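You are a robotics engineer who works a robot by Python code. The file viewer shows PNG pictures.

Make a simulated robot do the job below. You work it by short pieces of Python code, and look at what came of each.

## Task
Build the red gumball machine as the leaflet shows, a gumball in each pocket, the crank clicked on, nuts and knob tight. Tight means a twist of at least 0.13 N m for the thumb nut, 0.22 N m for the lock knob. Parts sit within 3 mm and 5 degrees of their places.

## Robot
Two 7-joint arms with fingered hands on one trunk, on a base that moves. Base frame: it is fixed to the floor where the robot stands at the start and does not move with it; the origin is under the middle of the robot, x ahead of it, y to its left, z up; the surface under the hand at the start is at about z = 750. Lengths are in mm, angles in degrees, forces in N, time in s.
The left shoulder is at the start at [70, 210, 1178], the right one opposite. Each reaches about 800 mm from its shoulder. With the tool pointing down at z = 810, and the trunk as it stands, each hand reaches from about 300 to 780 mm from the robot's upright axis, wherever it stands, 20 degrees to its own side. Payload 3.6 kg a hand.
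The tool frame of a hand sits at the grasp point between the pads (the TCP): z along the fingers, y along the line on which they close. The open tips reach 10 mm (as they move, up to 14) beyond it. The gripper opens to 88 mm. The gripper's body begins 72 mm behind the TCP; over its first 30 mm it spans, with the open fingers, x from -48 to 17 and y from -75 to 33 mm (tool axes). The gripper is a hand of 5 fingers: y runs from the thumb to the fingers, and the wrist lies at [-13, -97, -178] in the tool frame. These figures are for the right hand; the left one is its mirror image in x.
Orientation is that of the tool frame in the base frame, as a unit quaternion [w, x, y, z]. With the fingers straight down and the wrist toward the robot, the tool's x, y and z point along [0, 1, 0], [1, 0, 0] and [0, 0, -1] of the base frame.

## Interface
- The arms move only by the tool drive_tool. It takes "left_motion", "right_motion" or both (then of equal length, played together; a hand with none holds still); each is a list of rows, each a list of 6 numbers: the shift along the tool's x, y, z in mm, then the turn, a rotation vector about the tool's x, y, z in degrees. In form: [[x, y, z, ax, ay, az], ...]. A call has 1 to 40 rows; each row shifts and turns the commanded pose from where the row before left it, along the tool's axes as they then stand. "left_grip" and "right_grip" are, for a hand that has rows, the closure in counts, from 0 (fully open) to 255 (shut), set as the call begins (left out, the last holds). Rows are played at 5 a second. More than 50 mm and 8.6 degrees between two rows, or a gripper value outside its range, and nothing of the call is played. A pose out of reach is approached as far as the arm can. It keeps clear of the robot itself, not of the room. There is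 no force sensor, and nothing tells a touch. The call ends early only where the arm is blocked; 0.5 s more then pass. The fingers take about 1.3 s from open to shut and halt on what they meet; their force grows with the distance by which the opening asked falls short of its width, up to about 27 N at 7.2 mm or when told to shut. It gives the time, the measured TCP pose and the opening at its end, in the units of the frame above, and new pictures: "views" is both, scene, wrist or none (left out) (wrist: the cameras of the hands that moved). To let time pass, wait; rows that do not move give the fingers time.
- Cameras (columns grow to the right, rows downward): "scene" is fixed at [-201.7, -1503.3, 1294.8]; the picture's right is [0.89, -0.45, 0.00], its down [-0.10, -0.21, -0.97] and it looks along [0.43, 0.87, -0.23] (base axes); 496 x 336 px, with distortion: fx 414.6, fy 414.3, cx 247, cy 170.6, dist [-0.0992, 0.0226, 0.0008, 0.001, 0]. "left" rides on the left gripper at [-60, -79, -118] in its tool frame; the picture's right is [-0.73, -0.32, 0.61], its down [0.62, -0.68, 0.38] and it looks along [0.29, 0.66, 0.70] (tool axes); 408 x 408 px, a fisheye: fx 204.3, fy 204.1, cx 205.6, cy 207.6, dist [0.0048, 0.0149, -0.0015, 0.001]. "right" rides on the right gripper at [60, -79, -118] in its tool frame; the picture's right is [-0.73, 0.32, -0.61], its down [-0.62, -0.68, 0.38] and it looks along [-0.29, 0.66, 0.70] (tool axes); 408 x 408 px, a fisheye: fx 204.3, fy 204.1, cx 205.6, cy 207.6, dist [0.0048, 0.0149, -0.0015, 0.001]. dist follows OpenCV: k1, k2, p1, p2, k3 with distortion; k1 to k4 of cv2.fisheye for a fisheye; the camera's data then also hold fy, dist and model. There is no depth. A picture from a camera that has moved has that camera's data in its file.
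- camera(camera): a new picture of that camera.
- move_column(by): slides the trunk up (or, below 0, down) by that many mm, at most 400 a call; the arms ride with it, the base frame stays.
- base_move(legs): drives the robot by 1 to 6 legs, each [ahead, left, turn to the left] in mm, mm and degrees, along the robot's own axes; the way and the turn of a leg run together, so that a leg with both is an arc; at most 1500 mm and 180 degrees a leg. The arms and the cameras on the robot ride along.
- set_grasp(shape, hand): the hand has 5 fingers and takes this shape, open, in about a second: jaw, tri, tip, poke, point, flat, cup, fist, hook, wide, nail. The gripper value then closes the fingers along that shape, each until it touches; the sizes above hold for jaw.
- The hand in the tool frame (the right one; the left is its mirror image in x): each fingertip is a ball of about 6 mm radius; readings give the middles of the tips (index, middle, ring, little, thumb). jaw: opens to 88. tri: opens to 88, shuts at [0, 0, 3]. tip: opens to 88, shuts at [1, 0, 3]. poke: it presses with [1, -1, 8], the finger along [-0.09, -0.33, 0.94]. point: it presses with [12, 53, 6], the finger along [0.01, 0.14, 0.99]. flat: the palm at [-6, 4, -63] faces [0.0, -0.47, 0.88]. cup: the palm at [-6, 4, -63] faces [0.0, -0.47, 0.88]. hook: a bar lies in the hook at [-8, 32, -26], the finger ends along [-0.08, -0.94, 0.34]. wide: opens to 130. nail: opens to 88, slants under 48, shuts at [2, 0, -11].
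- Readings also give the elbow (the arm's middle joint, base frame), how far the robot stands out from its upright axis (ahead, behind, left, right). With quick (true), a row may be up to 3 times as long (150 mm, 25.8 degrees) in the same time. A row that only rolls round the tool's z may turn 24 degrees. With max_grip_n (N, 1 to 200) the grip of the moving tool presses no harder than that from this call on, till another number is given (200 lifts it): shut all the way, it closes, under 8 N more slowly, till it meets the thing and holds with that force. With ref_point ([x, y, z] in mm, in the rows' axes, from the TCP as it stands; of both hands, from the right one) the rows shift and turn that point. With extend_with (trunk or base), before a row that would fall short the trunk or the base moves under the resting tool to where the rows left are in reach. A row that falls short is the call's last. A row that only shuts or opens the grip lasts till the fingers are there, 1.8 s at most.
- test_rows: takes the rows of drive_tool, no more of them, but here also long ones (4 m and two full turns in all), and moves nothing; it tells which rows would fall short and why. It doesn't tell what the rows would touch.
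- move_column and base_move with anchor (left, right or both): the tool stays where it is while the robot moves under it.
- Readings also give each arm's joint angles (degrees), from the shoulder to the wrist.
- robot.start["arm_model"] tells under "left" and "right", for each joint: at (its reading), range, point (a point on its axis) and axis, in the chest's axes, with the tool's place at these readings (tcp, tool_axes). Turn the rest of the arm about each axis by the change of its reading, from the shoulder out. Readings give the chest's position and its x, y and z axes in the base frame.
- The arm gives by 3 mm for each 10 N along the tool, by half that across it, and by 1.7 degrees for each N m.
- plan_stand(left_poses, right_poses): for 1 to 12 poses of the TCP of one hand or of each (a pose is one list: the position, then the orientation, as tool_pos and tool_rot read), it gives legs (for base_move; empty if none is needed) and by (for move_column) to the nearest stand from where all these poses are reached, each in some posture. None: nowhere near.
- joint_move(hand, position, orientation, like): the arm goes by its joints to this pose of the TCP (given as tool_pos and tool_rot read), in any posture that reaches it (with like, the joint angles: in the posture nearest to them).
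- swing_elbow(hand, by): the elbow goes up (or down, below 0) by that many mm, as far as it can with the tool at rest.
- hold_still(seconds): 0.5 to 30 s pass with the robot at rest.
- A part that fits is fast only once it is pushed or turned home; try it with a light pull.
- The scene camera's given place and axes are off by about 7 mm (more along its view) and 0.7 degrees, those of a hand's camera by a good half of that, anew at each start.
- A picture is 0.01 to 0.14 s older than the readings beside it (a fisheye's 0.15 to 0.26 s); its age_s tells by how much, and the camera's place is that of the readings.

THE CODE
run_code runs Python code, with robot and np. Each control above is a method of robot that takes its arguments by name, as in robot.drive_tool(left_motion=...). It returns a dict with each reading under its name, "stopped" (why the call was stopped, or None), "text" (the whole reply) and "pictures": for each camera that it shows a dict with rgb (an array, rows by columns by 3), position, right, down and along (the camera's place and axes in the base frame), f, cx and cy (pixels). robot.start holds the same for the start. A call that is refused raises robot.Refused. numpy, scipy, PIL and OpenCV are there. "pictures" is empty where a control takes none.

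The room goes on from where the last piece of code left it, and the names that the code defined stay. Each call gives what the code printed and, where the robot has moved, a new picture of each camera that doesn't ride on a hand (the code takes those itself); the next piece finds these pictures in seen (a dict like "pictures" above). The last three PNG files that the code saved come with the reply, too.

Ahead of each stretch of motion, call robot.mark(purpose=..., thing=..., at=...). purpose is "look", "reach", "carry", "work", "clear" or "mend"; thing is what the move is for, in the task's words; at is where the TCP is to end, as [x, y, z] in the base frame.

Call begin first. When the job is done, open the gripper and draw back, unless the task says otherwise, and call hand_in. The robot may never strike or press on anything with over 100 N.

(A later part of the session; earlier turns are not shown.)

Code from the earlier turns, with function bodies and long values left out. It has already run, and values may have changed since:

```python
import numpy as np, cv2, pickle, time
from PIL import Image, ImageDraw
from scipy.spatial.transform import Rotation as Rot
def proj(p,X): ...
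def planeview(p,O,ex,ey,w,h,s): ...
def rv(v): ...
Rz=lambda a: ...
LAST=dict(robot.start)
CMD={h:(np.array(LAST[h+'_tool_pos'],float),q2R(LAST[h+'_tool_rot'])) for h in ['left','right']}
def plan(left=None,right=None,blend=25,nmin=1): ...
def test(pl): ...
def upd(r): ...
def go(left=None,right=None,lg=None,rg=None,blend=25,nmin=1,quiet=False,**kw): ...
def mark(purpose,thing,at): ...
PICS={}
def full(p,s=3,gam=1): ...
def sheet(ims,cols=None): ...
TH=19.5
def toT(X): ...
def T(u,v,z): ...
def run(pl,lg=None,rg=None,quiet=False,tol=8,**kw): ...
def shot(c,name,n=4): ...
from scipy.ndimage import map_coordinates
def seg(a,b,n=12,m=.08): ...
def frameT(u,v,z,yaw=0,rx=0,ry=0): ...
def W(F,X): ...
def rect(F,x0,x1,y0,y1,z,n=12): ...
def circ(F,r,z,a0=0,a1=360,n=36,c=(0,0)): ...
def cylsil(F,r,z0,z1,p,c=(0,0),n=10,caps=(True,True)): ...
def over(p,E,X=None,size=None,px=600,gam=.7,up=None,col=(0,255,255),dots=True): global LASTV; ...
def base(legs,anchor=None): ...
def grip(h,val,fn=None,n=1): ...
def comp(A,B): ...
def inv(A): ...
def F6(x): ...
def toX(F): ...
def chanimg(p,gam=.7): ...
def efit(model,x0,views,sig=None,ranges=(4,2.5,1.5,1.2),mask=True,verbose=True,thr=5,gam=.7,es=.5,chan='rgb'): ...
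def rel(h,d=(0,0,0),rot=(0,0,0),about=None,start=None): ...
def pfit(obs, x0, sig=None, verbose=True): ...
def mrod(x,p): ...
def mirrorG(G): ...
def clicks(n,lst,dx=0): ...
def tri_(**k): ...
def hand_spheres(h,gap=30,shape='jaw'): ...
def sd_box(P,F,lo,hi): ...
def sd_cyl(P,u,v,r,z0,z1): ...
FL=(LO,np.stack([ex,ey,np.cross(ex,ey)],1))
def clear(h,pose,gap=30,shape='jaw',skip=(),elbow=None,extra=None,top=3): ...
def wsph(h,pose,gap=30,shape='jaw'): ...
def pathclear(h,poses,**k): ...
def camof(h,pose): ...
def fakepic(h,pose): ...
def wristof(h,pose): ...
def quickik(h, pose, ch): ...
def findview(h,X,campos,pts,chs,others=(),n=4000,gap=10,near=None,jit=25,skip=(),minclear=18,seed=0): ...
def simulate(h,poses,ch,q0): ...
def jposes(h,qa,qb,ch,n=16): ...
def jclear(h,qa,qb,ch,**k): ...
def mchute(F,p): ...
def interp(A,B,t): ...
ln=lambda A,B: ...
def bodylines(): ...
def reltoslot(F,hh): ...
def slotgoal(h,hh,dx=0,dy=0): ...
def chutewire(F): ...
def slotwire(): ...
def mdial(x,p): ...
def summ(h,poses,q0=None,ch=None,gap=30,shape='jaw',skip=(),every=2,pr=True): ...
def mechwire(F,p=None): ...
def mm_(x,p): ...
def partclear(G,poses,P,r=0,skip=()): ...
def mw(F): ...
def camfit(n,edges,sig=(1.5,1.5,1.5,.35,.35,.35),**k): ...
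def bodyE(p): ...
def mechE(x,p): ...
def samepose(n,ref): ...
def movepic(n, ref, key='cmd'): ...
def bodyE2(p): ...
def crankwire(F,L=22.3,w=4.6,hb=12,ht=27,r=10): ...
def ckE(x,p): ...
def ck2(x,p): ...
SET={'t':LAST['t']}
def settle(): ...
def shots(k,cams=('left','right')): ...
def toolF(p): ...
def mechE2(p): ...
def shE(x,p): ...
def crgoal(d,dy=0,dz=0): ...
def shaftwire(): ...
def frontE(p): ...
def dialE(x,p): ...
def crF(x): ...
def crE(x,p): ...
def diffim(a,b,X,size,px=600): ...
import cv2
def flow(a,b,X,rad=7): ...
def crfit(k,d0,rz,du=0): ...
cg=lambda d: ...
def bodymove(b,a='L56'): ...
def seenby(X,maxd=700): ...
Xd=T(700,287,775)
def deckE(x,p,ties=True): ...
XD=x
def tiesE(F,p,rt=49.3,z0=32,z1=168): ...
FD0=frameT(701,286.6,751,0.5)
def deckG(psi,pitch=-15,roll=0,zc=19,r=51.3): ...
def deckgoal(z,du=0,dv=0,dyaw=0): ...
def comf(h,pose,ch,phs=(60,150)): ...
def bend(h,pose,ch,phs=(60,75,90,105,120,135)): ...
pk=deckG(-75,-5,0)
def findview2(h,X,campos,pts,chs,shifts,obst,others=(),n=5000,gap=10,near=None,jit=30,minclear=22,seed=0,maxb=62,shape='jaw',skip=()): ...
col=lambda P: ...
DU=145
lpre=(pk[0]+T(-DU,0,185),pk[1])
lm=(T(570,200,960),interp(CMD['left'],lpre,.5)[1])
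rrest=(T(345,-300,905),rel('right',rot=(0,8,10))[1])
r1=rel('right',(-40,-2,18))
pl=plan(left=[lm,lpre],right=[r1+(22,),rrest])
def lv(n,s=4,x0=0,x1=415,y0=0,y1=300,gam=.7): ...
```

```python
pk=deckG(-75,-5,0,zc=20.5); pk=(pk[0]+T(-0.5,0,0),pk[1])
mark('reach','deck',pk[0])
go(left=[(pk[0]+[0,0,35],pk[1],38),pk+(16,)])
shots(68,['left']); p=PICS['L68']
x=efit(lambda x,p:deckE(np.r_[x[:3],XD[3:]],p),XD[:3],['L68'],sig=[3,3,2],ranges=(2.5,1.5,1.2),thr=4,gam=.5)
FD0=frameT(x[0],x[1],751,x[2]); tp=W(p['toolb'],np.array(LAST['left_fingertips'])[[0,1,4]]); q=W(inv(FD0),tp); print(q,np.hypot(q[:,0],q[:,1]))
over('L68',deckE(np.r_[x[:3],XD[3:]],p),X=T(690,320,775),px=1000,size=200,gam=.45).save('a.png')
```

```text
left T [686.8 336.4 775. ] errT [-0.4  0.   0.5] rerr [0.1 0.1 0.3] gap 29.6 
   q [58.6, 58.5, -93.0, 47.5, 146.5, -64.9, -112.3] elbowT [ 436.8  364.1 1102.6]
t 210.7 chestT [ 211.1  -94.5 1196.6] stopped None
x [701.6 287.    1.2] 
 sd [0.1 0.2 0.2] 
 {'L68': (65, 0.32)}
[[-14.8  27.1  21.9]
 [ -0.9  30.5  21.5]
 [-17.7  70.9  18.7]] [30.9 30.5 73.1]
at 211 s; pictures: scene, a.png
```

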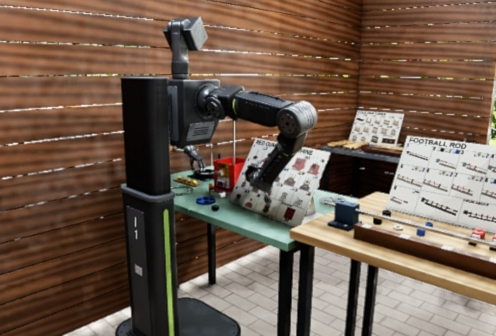

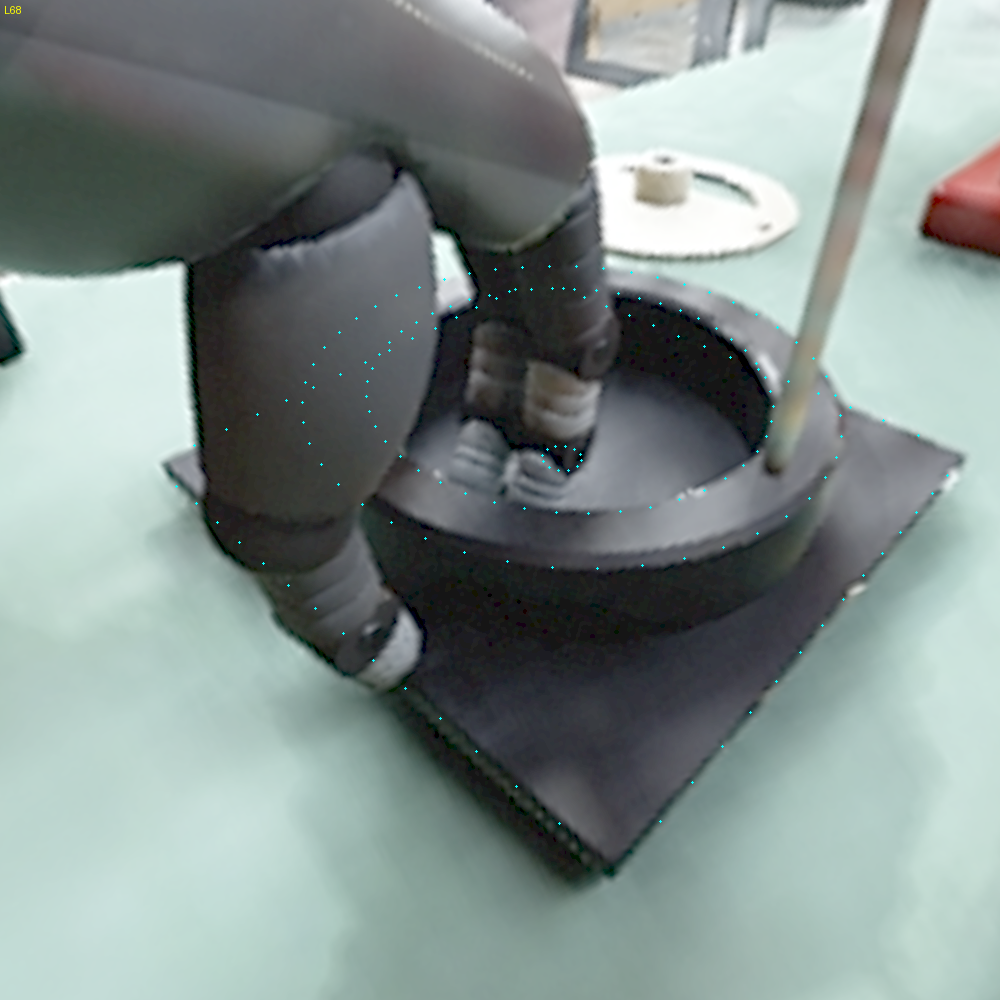

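```python
grip('left',255,200,n=2)
mark('carry','deck',rel('left',(0,0,25))[0])
go(left=[rel('left',(0,0,25))+(10,)])
shots(69,['left']); p=PICS['L69']; print(LAST['left_fingertips'])
def deckM(F,p=None):
    a,zp,ro,ri,zt,rt,zf=XD[3:10]
    return rect(F,-a,a,-a,a,zp,n=14)+[circ(F,ri,zt,n=48),circ(F,ro,zt,n=48)]+[W(F,seg((s*rt,0,zt),(s*rt,0,168),20,0)) for s in (1,-1)]
GD=comp(inv(PICS['L68']['toolb']),FD0); Fh=comp(p['toolb'],GD)
over('L69',deckM(Fh),X=T(690,320,800),px=1000,size=220,gam=.45).save('a.png')
```

```text
left gap 5.0 [[-7.7, 9.4, 2.8], [10.5, 8.7, 3.5], [20.7, -6.7, -50.1], [29.9, -7.9, -55.1], [0.7, -10.7, 2.4]] T [686.7 336.4 775.2] t 212.9 None
left T [687.2 336.3 799.8] errT [ 0.  -0.1  0.3] rerr [ 0.3  0.2 -0.3] gap 3.6 
   q [61.5, 62.2, -92.8, 53.6, 143.5, -64.8, -108.3] elbowT [ 425.7  373.1 1115.8]
t 214.3 chestT [ 211.3  -94.1 1196.6] stopped None
[[-7.3, 11.5, 3.8], [8.6, 9.4, 4.1], [21.9, -3.6, -55.6], [31.2, -3.6, -59.3], [-2.3, -9.3, 2.0]]
at 215 s; pictures: scene, a.png
```

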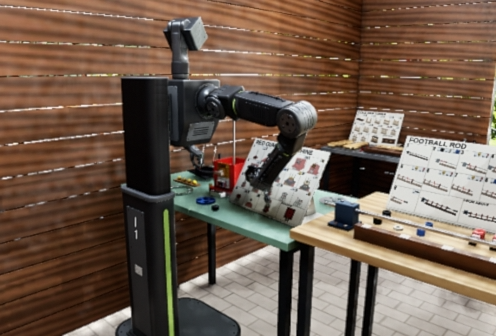

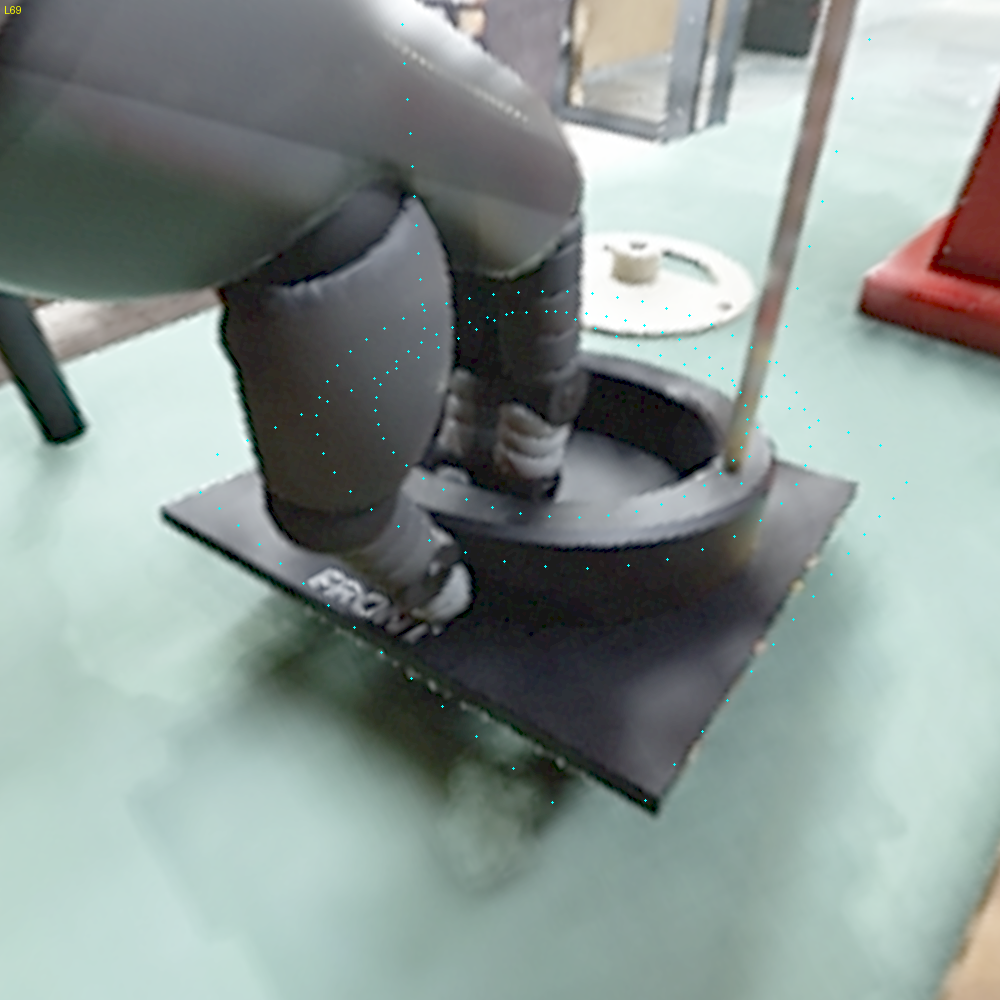

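```python
a,zp=XD[3],XD[4]
obs=clicks('L69',[((657,796),(-a,a,zp)),((857,484),(-a,-a,zp)),((162,508),(a,a,zp)),((731,470),(-49.3,0,32.1)),((838,20),((-49.3,0,32),(-49.3,0,168))),((775,280),((-49.3,0,32),(-49.3,0,168)))])
x=pfit(obs,toX(Fh),sig=[10,10,10,15,15,15])
x=efit(lambda x,p:[deckM(F6(x))[i] for i in (2,3,4,5)],x,['L69'],sig=[2,2,2,2,2,2],ranges=(1.5,1.2),thr=4,gam=.5,mask=True)
F=F6(x); g=comp(inv(Fh),F); print('change',g[0],np.degrees(Rot.from_matrix(g[1]).as_rotvec()))
print('lip corners z',W(F,[(sx*60,sy*60,0) for sx in (1,-1) for sy in (1,-1)])[:,2])
tp=W(p['toolb'],np.array(LAST['left_fingertips'])[[0,1,4]]); q=W(inv(F),tp); print(q,np.hypot(q[:,0],q[:,1]))
over('L69',deckM(F),X=T(690,320,800),px=1000,size=220,gam=.45).save('a.png')
```

```text
x [704.5 290.7 765.1   7.9   9.9   5.3] sd [0.5 0.6 0.8 0.3 0.4 0.3] 
 res [ 0.4 -0.6 -0.  -0.8 -1.1 -0.4  0.9  2.1  0.4  0.4]
x [703.4 292.6 766.    7.9  10.6   6.4] 
 sd [0.3 0.8 0.8 0.2 0.5 0.5] 
 {'L69': (46, 0.38)}
change [ 3.   4.  -9.9] [10.8  5.5  7.2]
lip corners z [772.7 749.1 782.8 759.2]
[[-18.2  39.8  21.8]
 [ -2.6  43.7  21.8]
 [-15.5  60.7  17.9]] [43.7 43.7 62.7]
at 215 s; pictures: a.png
```

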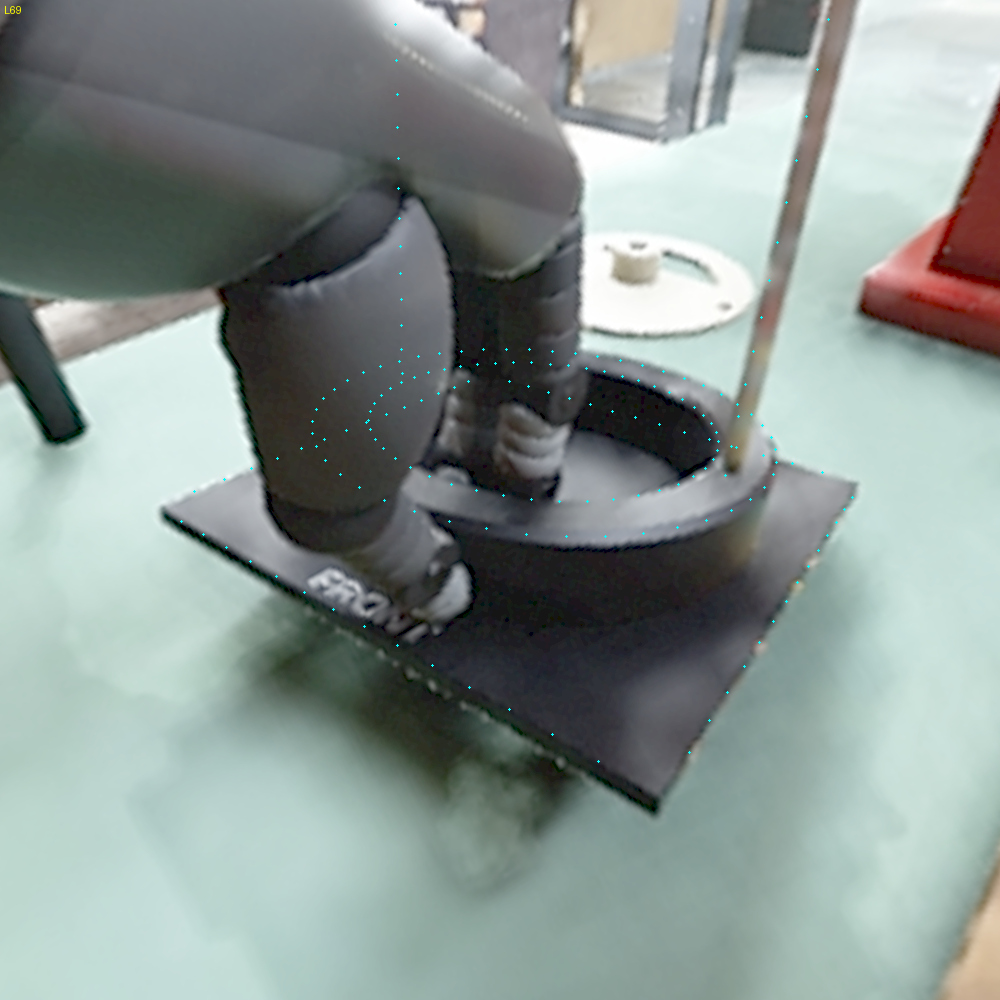

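```python
t=rel('left',(0,-4,30))
mark('carry','deck',t[0])
go(left=[t+(10,)])
shots(70,['left']); p=PICS['L70']; print(LAST['left_fingertips'])
G69=comp(inv(PICS['L69']['toolb']),F); Fh=comp(p['toolb'],G69)
over('L70',deckM(Fh),X=T(690,316,830),px=1000,size=220,gam=.45).save('a.png')
```

```text
left T [687.8 332.2 829. ] errT [ 0.7 -0.3 -0.5] rerr [ 0.2 -0.  -0.1] gap 3.1 
   q [64.6, 66.1, -92.0, 60.6, 140.6, -64.6, -103.4] elbowT [ 414.5  383.8 1133.5]
t 217.2 chestT [ 211.2  -94.1 1196.6] stopped None
[[-5.8, 9.2, 3.1], [6.3, 9.8, 4.4], [21.9, -3.6, -55.6], [31.2, -3.6, -59.3], [2.3, -10.0, 2.5]]
at 218 s; pictures: scene, a.png
```

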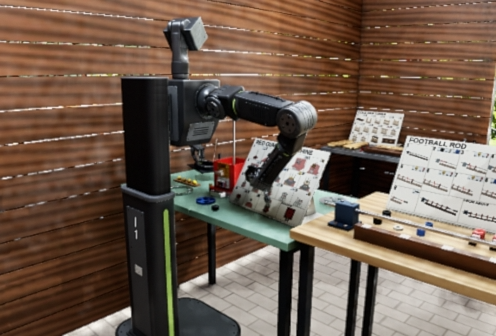

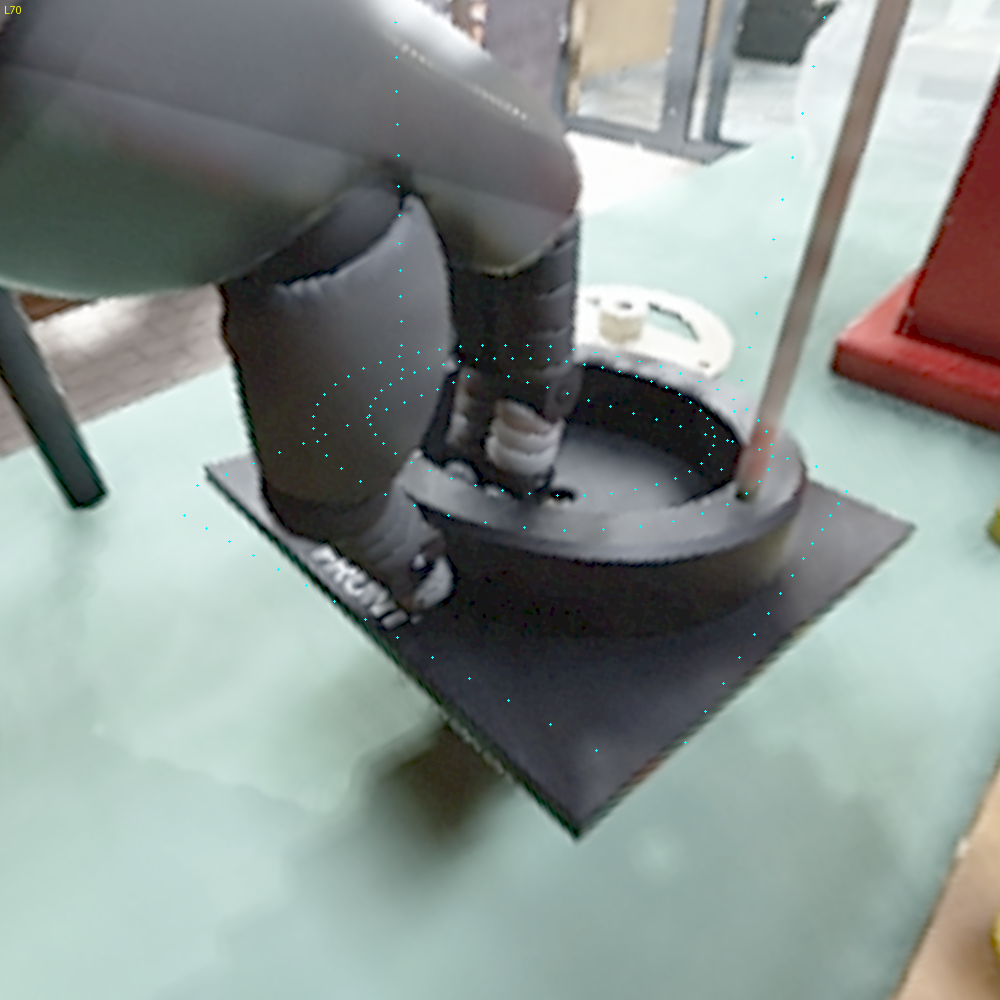

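```python
obs=clicks('L70',[((580,828),(-a,a,zp)),((915,527),(-a,-a,zp)),((205,466),(a,a,zp)),((744,497),(-49.3,0,32.1)),((888,20),((-49.3,0,32),(-49.3,0,168))),((815,270),((-49.3,0,32),(-49.3,0,168))),((562,495),(0,0,9.8))])
x=pfit(obs,toX(Fh),sig=[10,10,10,15,15,15])
F70=F6(x); 
def inhand(F,n):
    g=comp(inv(comp(PICS[n]['toolb'],GD)),F); rvv=Rz(TH).T@comp(PICS[n]['toolb'],GD)[1]@np.degrees(Rot.from_matrix(g[1]).as_rotvec())
    print(n,'turn in tool axes',PICS[n]['toolb'][1].T@Rz(TH)@rvv,'hole in tool',W(comp(inv(PICS[n]['toolb']),F),[0,0,8]))
inhand(F,'L69'); inhand(F70,'L70')
upd(robot.hold_still(seconds=1.0)); SET['t']=LAST['t']; shot('left','L71'); print(LAST['left_fingertips'])
sheet(diffim('L70','L71',T(690,316,830),220),3).save('a.png')
```

```text
x [698.1 284.4 796.3  -3.5   9.6   3.3] sd [0.5 0.6 0.7 0.2 0.5 0.3] 
 res [-0.1 -0.7  0.3 -0.9 -0.6  0.2  1.3  1.7 -0.   0.7 -0.2 -0.2]
L69 turn in tool axes [11.8 -2.1 -7.4] hole in tool [ 5.  47.4 29.6]
L70 turn in tool axes [10.1 -1.6  4.2] hole in tool [-3.2 47.8 28.9]
[[-6.8, 7.7, 3.0], [7.3, 10.4, 4.6], [21.9, -3.6, -55.6], [31.2, -3.6, -59.3], [2.7, -9.8, 1.3]]
at 219 s; pictures: scene, a.png
```

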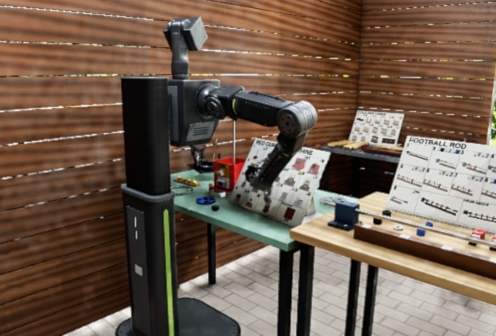

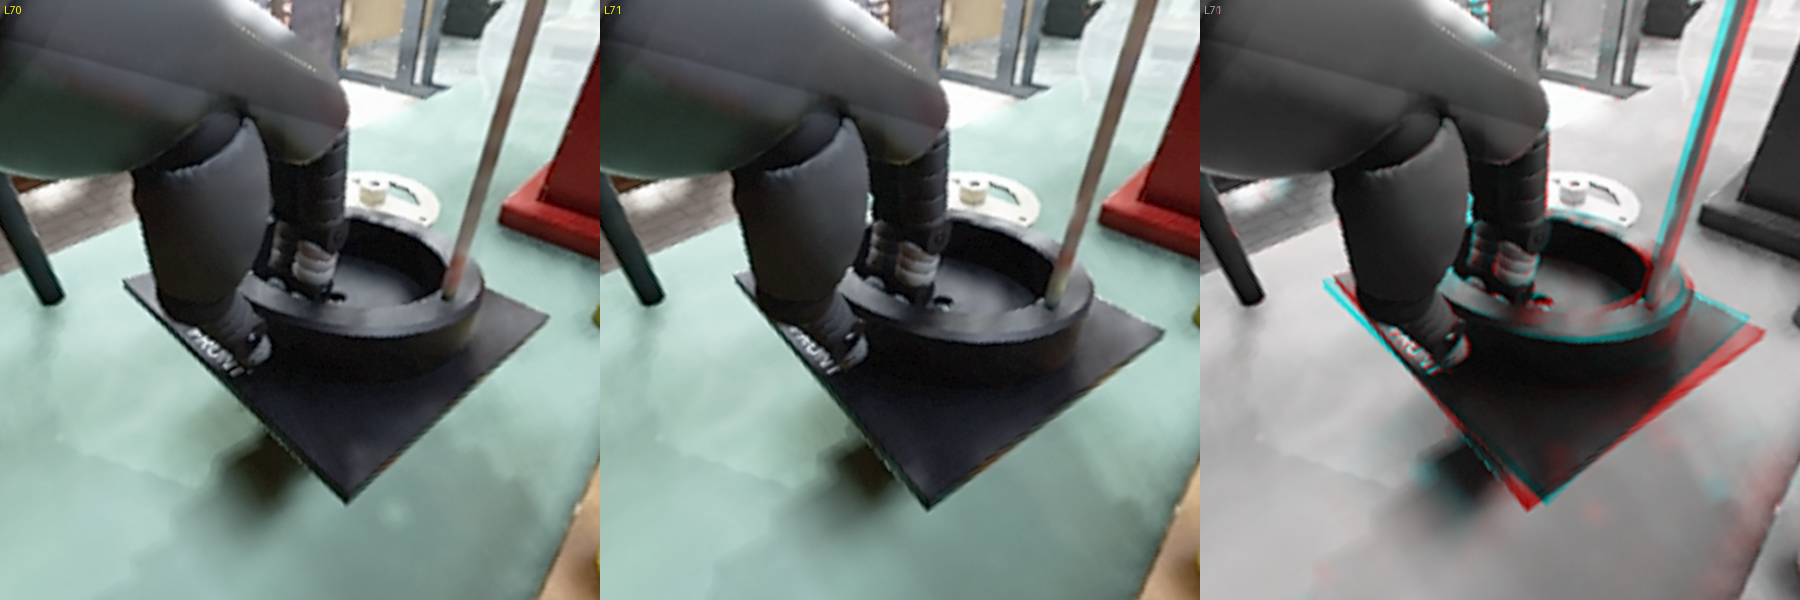

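```python
def deckV(F,p=None):
    a,zp,ro,ri,zt,rt,zf=XD[3:10]
    return [W(F,seg((-a,a,zp-3.5),(-a,-a,zp-3.5),24)),W(F,seg((-a,a,zp-3.5),(0,a,zp-3.5),14)),W(F,seg((-a,-a,zp),(-45,-a,zp),8)),circ(F,ro,zt,205,260,10),circ(F,ri,zt,120,170,10),circ(F,ri,zt,200,290,14)]+cylsil(F,2.5,40,130,p,c=(-49.3,0),n=14,caps=(False,False))
def trackdeck(n,G0,verbose=False):
    p=PICS[n]; best=None
    piv=lambda y:comp(p['toolb'],comp((np.array([0,0,3.]),rv(y[:3])),comp((y[3:6]-[0,0,3.],np.eye(3)),G0)))
    img=chanimg(p,.5).mean(2) if False else None
    gm=np.hypot(*np.gradient(cv2.GaussianBlur((255*(p['rgb']/255.)**.5).mean(2),(0,0),.8)))
    def sc(y):
        uv=proj(p,np.vstack(deckV(piv(y),p))); return np.minimum(map_coordinates(gm,[uv[:,1],uv[:,0]],order=1),25).mean()
    c=max(((sc(np.array([rx,ry,rz,0,0,0.])),rx,ry,rz) for rx in (-3,0,3) for ry in (-4,-2,0,2,4) for rz in range(-16,17,2)))
    y=efit(lambda y,p:deckV(piv(y),p),[c[1],c[2],c[3],0,0,0],[n],sig=[3,3,3,1.5,1,1.5],ranges=(3,2,1.2),thr=4,gam=.5,verbose=verbose)
    F=piv(y); inhand(F,n); return F
G70=comp(inv(PICS['L70']['toolb']),F70)
Fs=[trackdeck('L70',G70),trackdeck('L71',G70)]
for k in range(4):
    upd(robot.hold_still(seconds=0.5)); SET['t']=LAST['t']; shot('left','L72_%d'%k,n=2); print(LAST['left_fingertips'][:2],LAST['left_fingertips'][4]); Fs.append(trackdeck('L72_%d'%k,G70))
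sheet([over(n,deckV(F,PICS[n]),X=T(690,316,830),px=600,size=220,gam=.45) for n,F in zip(['L70','L71']+['L72_%d'%k for k in range(4)],Fs)],3).save('a.png')
```

```text
L70 turn in tool axes [10.6 -1.3  3.7] hole in tool [-2.6 46.8 27.9]
L71 turn in tool axes [11.5 -2.4  8. ] hole in tool [-6.8 47.2 29.7]
[[-7.9, 8.2, 2.4], [7.0, 10.2, 4.7]] [1.9, -9.5, 2.2]
L72_0 turn in tool axes [11.  -2.3  7.9] hole in tool [-6.4 45.9 27.9]
[[-7.9, 8.2, 2.4], [7.0, 10.2, 4.7]] [1.9, -9.5, 2.2]
L72_1 turn in tool axes [10.2 -2.1  6.8] hole in tool [-5.8 46.3 27.4]
[[-7.9, 8.2, 2.4], [7.0, 10.2, 4.7]] [-0.1, -9.4, 2.0]
L72_2 turn in tool axes [ 9.9 -2.1  5.8] hole in tool [-5.2 46.5 27.3]
[[-8.0, 8.7, 3.9], [6.6, 9.5, 4.5]] [-0.1, -9.4, 2.0]
L72_3 turn in tool axes [ 8.5 -1.1  2. ] hole in tool [-2.1 47.3 26.4]
at 221 s; pictures: scene, a.png
```

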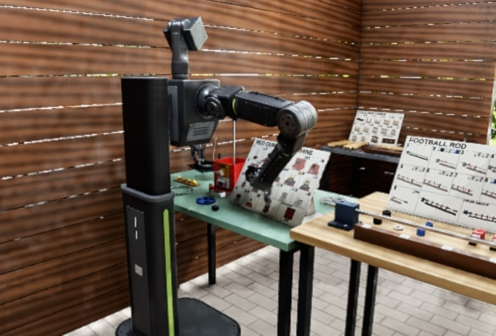

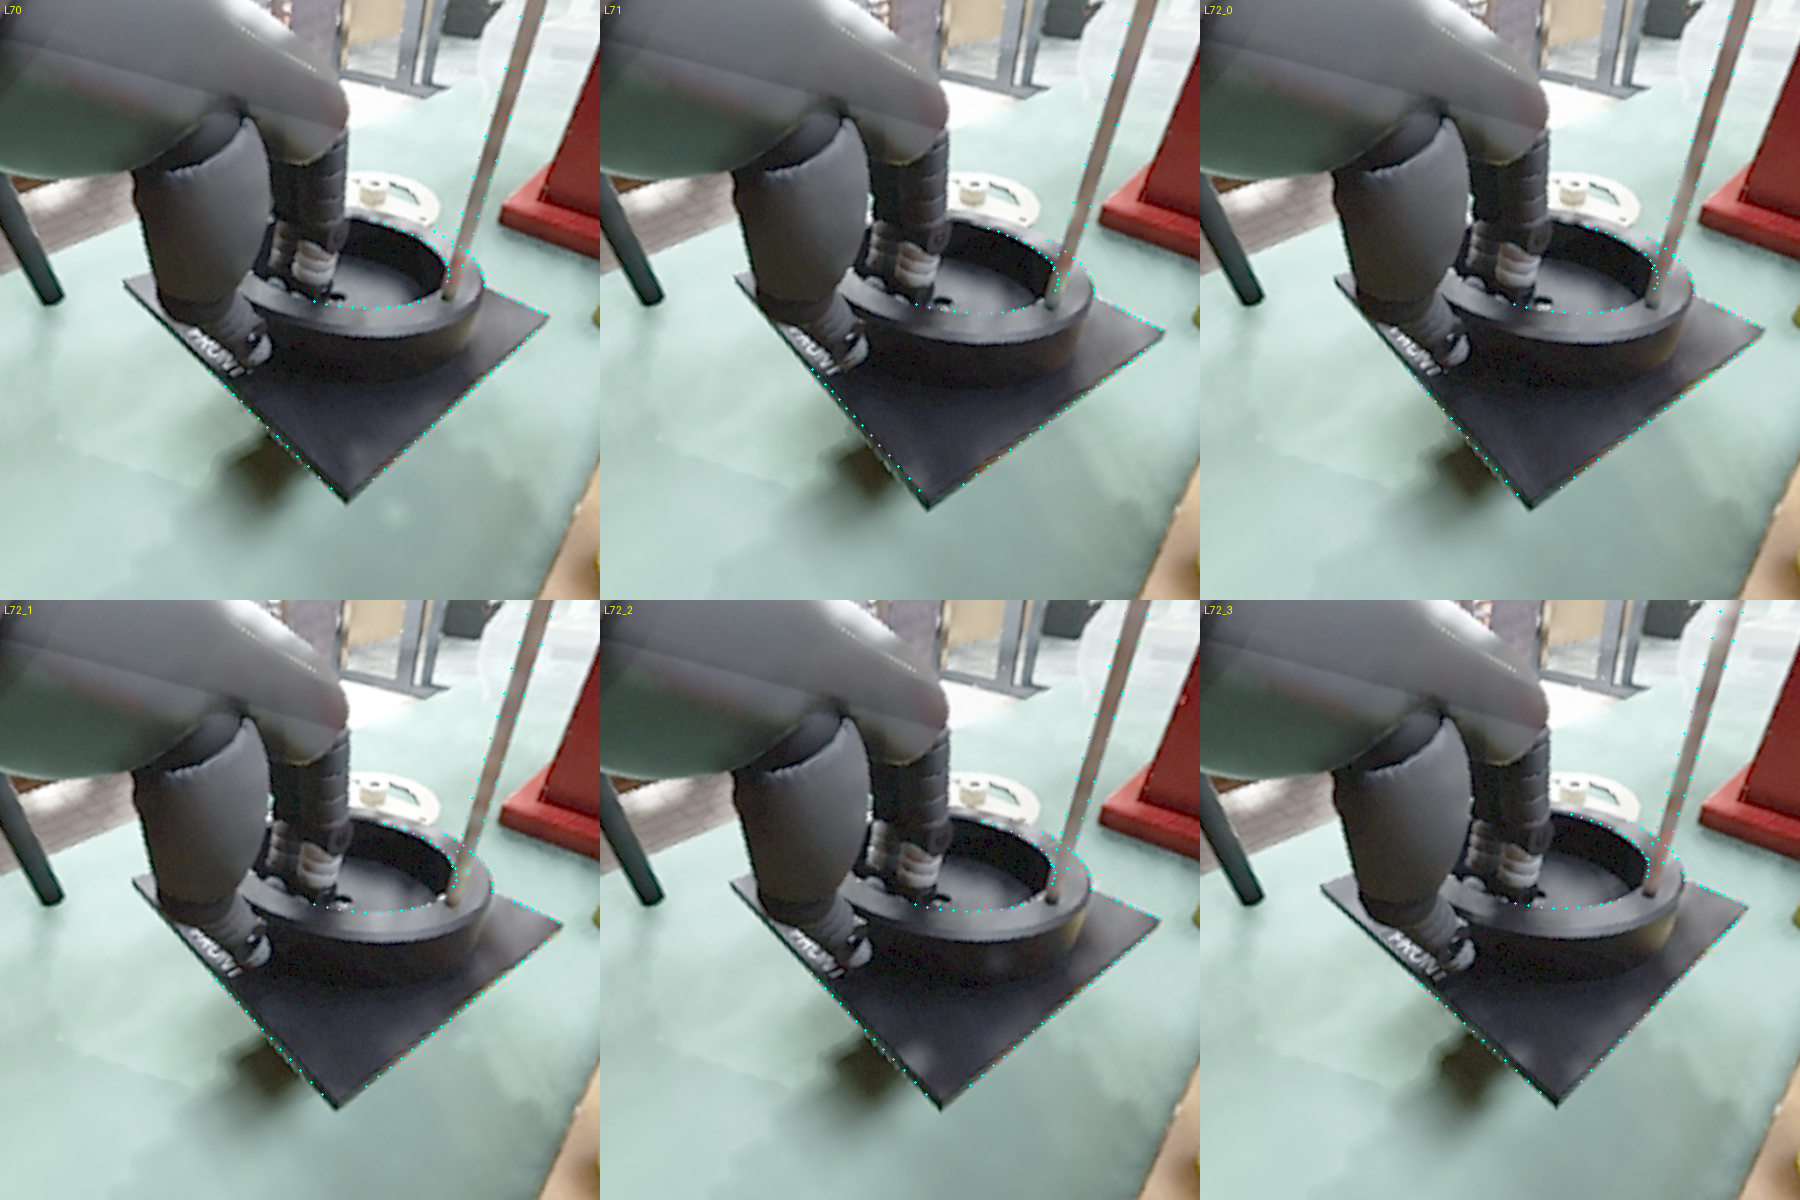

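```python
grip('left',255,20,n=1)
Fs=[];ns=[]
for k in range(6):
    upd(robot.hold_still(seconds=0.7)); SET['t']=LAST['t']; n='L73_%d'%k; shot('left',n,n=2); print(LAST['t'],LAST['left_fingertips'][:2],LAST['left_fingertips'][4]); Fs.append(trackdeck(n,G70)); ns.append(n)
sheet([over(n,deckV(F,PICS[n]),X=T(690,316,830),px=450,size=220,gam=.45) for n,F in zip(ns,Fs)],3).save('a.png')
```

```text
left gap 4.9 [[-1.6, 10.2, 2.5], [7.8, 2.6, 0.6], [21.9, -3.6, -55.6], [31.2, -3.6, -59.3], [-8.7, -10.6, 2.1]] T [688.2 332.1 829. ] t 221.5 None
222.2 [[-7.6, 4.6, 1.5], [6.9, 11.1, 5.2]] [8.9, -10.7, 2.4]
L73_0 turn in tool axes [11.4 -0.9 20.9] hole in tool [-17.   43.   29.1]
222.9 [[-9.6, 7.8, 2.6], [6.2, 8.7, 4.0]] [0.2, -12.1, 2.8]
L73_1 turn in tool axes [14.   5.5  4. ] hole in tool [ 0.1 46.7 32.7]
223.6 [[-7.1, 9.1, 3.2], [9.3, 8.8, 3.9]] [1.0, -11.9, 2.7]
L73_2 turn in tool axes [14.2  3.6 10.5] hole in tool [-7.7 45.2 31.7]
224.3 [[-7.1, 9.1, 3.2], [9.3, 8.8, 3.9]] [1.0, -11.9, 2.7]
L73_3 turn in tool axes [11.3  3.3 -0. ] hole in tool [ 2.4 46.1 30.3]
225.0 [[-7.1, 9.1, 3.2], [9.3, 8.8, 3.9]] [1.0, -11.9, 2.7]
L73_4 turn in tool axes [11.2  2.5  0. ] hole in tool [ 2.3 45.9 30.5]
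225.7 [[-9.1, 7.9, 3.2], [9.3, 8.8, 3.9]] [1.0, -11.9, 2.7]
L73_5 turn in tool axes [11.3  1.9 -0.1] hole in tool [ 2.1 46.  30.6]
at 226 s; pictures: scene, a.png
```

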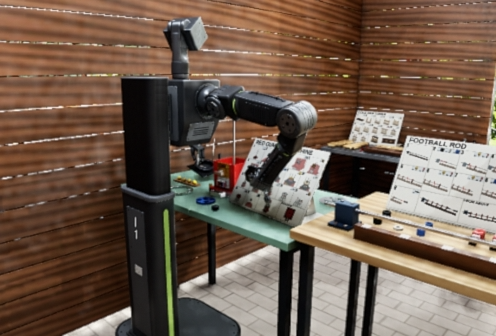

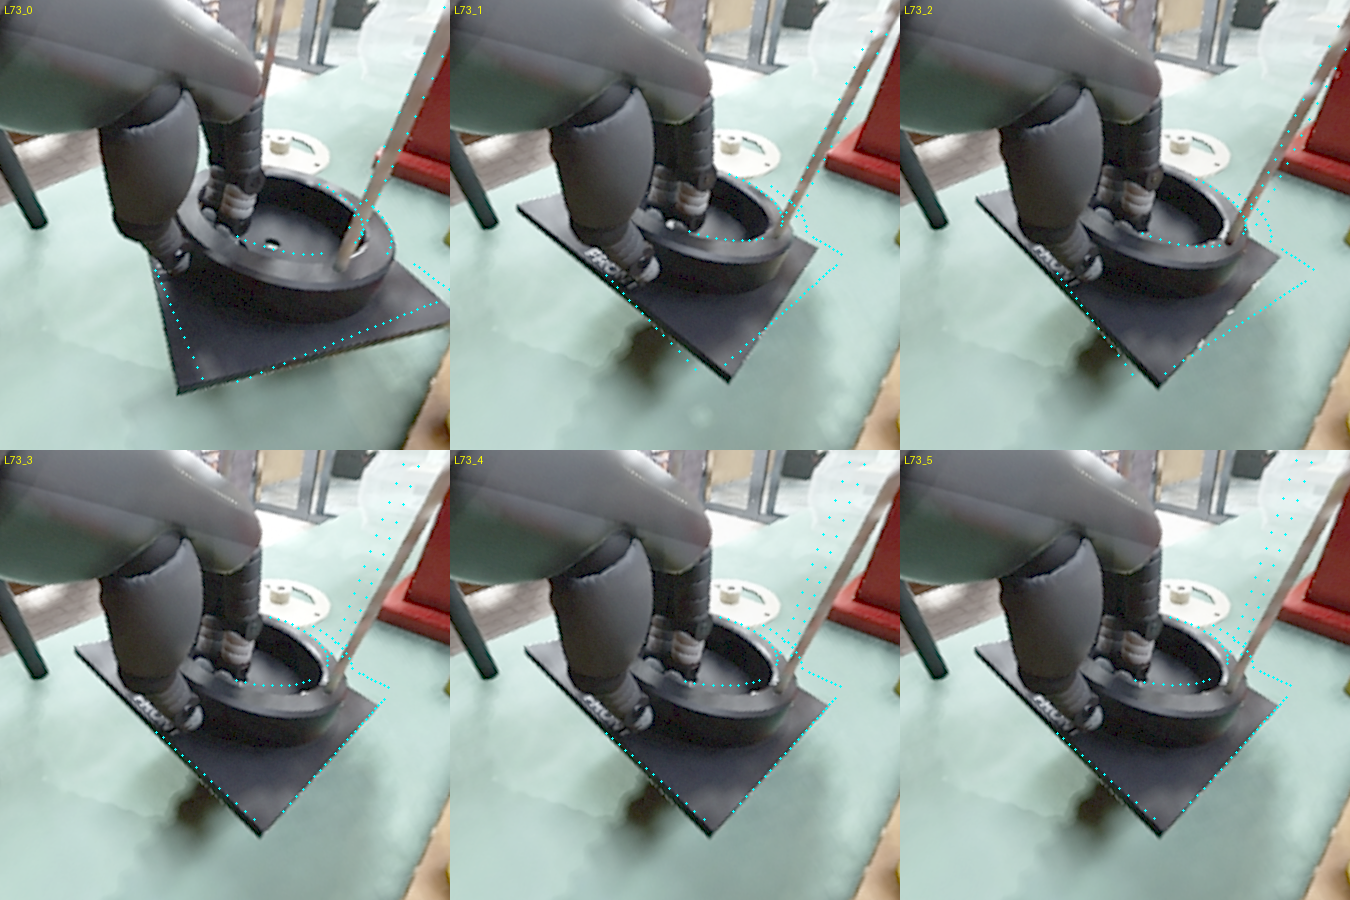

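```python
over('L73_5',[],X=T(690,316,830),px=1000,size=220,gam=.45).save('a.png')
sheet(diffim('L73_2','L73_3',T(690,316,830),220)[2:]+diffim('L73_3','L73_4',T(690,316,830),220)[2:]+diffim('L73_4','L73_5',T(690,316,830),220)[2:],3).save('b.png')
over('L73_5',[],X=T(690,316,830),px=1000,size=220,gam=.45);
```

```text
at 226 s; pictures: a.png, b.png
```

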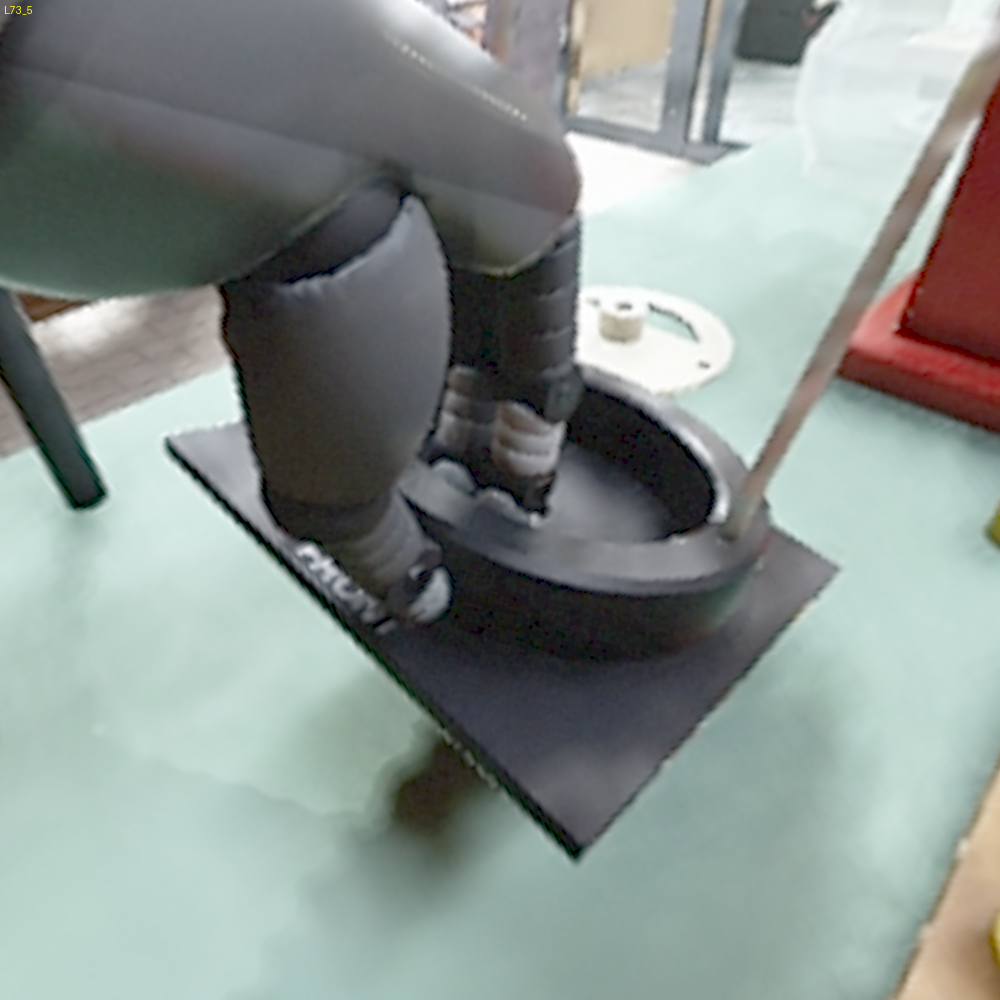

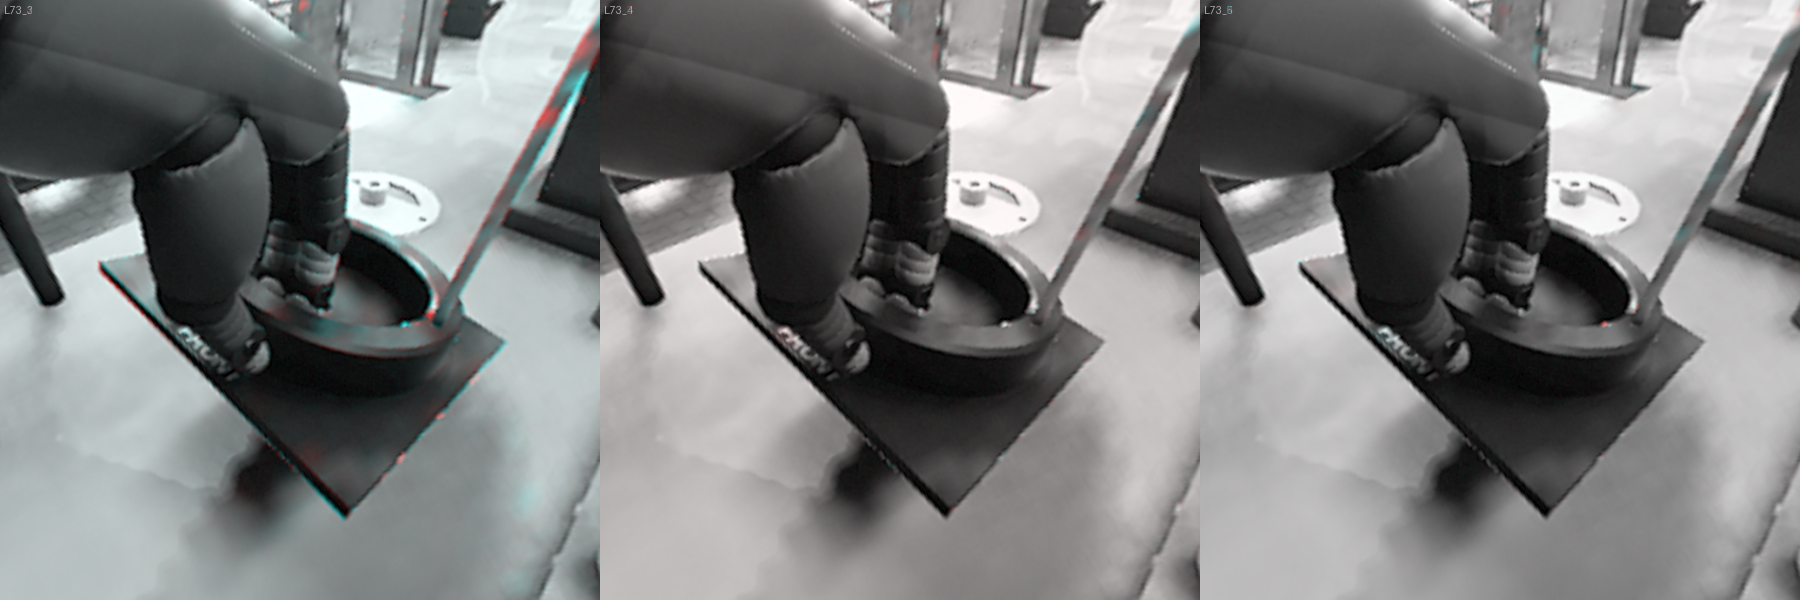

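```python
n='L73_5'; p=PICS[n]
obs=clicks(n,[((579,848),(-a,a,zp)),((839,569),(-a,-a,zp)),((166,438),(a,a,zp)),((730,537),(-49.3,0,32.1)),((975,90),((-49.3,0,32),(-49.3,0,168))),((850,315),((-49.3,0,32),(-49.3,0,168)))])
x=pfit(obs,toX(F70),sig=[15,15,15,25,25,25])
x=efit(lambda x,p:deckV(F6(x),p),x,[n],sig=[2,2,2,2,2,2],ranges=(1.5,1.2),thr=4,gam=.5)
F73=F6(x); inhand(F73,n)
print('lip corners z',W(F73,[(sx*60,sy*60,0) for sx in (1,-1) for sy in (1,-1)])[:,2],'plate',W(F73,[(sx*70,sy*70,6) for sx in (1,-1) for sy in (1,-1)])[:,2])
tp=W(p['toolb'],np.array(LAST['left_fingertips'])[[0,1,4]]); q=W(inv(F73),tp); print(q,np.hypot(q[:,0],q[:,1]))
over(n,deckM(F73),X=T(690,316,830),px=1000,size=220,gam=.45).save('a.png')
```

```text
x [706.2 289.  790.5   0.8  15.3  -6.2] sd [0.5 0.6 0.7 0.2 0.4 0.3] 
 res [ 0.7 -0.4 -0.  -0.5 -0.6 -0.7  0.4  4.1  0.1  0.6]
x [706.2 288.8 790.1   1.   14.9  -6.3] 
 sd [0.2 0.6 0.8 0.2 0.3 0.1] 
 {'L73_5': (92, 0.21)}
L73_5 turn in tool axes [12.7  9.8  0.6] hole in tool [ 4.4 45.5 35.1]
lip corners z [812.2 781.7 798.5 768. ] plate [821.6 786.  805.7 770.1]
[[-19.9  42.2  28.9]
 [ -2.   45.1  25.4]
 [-15.2  62.7  21.7]] [46.6 45.2 64.5]
at 226 s; pictures: a.png
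```

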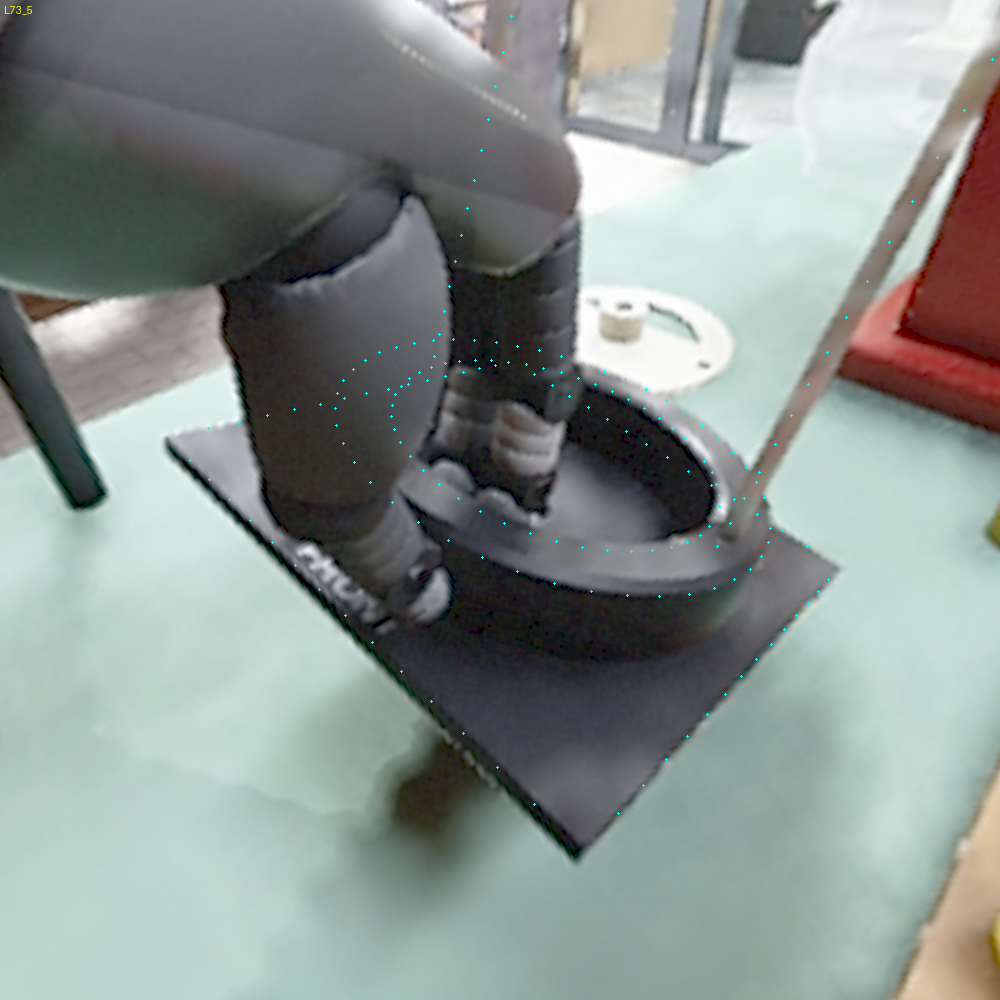

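```python
pk2=deckG(-74,-9,0,zc=24.4); pk2=(pk2[0]+T(0,-1,0),pk2[1]); print(toT(pk2[0]),toT(wristof('left',pk2)))
mark('mend','deck',pk2[0])
go(left=[pk2+(10,)])
grip('left',185,20,n=2)
shots(74,['left']); p=PICS['L74']
F74=trackdeck('L74',comp(inv(p['toolb']),FD0))
x=efit(lambda x,p:deckV(frameT(x[0],x[1],751,x[2]),p),toX(F74)[[0,1,3]],['L74'],sig=[3,3,3],ranges=(2.5,1.5,1.2),thr=4,gam=.5)
F74=frameT(x[0],x[1],751,x[2]); tp=W(p['toolb'],np.array(LAST['left_fingertips'])[[0,1,4]]); q=W(inv(F74),tp); print(q,np.hypot(q[:,0],q[:,1]))
over('L74',deckM(F74),X=T(690,320,775),px=1000,size=200,gam=.45).save('a.png')
```

```text
[686.7 335.4 778.4] [664.8 457.6 938.8]
left T [687.9 335.3 779.4] errT [ 1.2 -0.1  1. ] rerr [ 0.1  0.1 -0.3] gap 3.8 
   q [55.5, 58.2, -87.8, 45.2, 147.8, -68.2, -114.1] elbowT [ 431.7  359.2 1090.8]
t 227.6 chestT [ 211.1  -94.2 1196.6] stopped None
left gap 23.4 [[-8.1, 18.4, 4.4], [8.2, 18.0, 3.2], [21.4, -6.0, -47.2], [31.0, -7.2, -51.7], [-0.2, -18.6, 2.4]] T [688.2 334.9 779.5] t 229.2 None
L74 turn in tool axes [ 4.1 -0.2  3.3] hole in tool [-3.4 44.6 25.9]
x [697.6 285.6  -1.6] 
 sd [0.1 0.2 0.1] 
 {'L74': (97, 0.22)}
[[-13.4  28.4  26.7]
 [  2.   33.8  27.9]
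 [-16.8  66.   22.9]] [31.4 33.9 68.1]
at 230 s; pictures: scene, a.png
```

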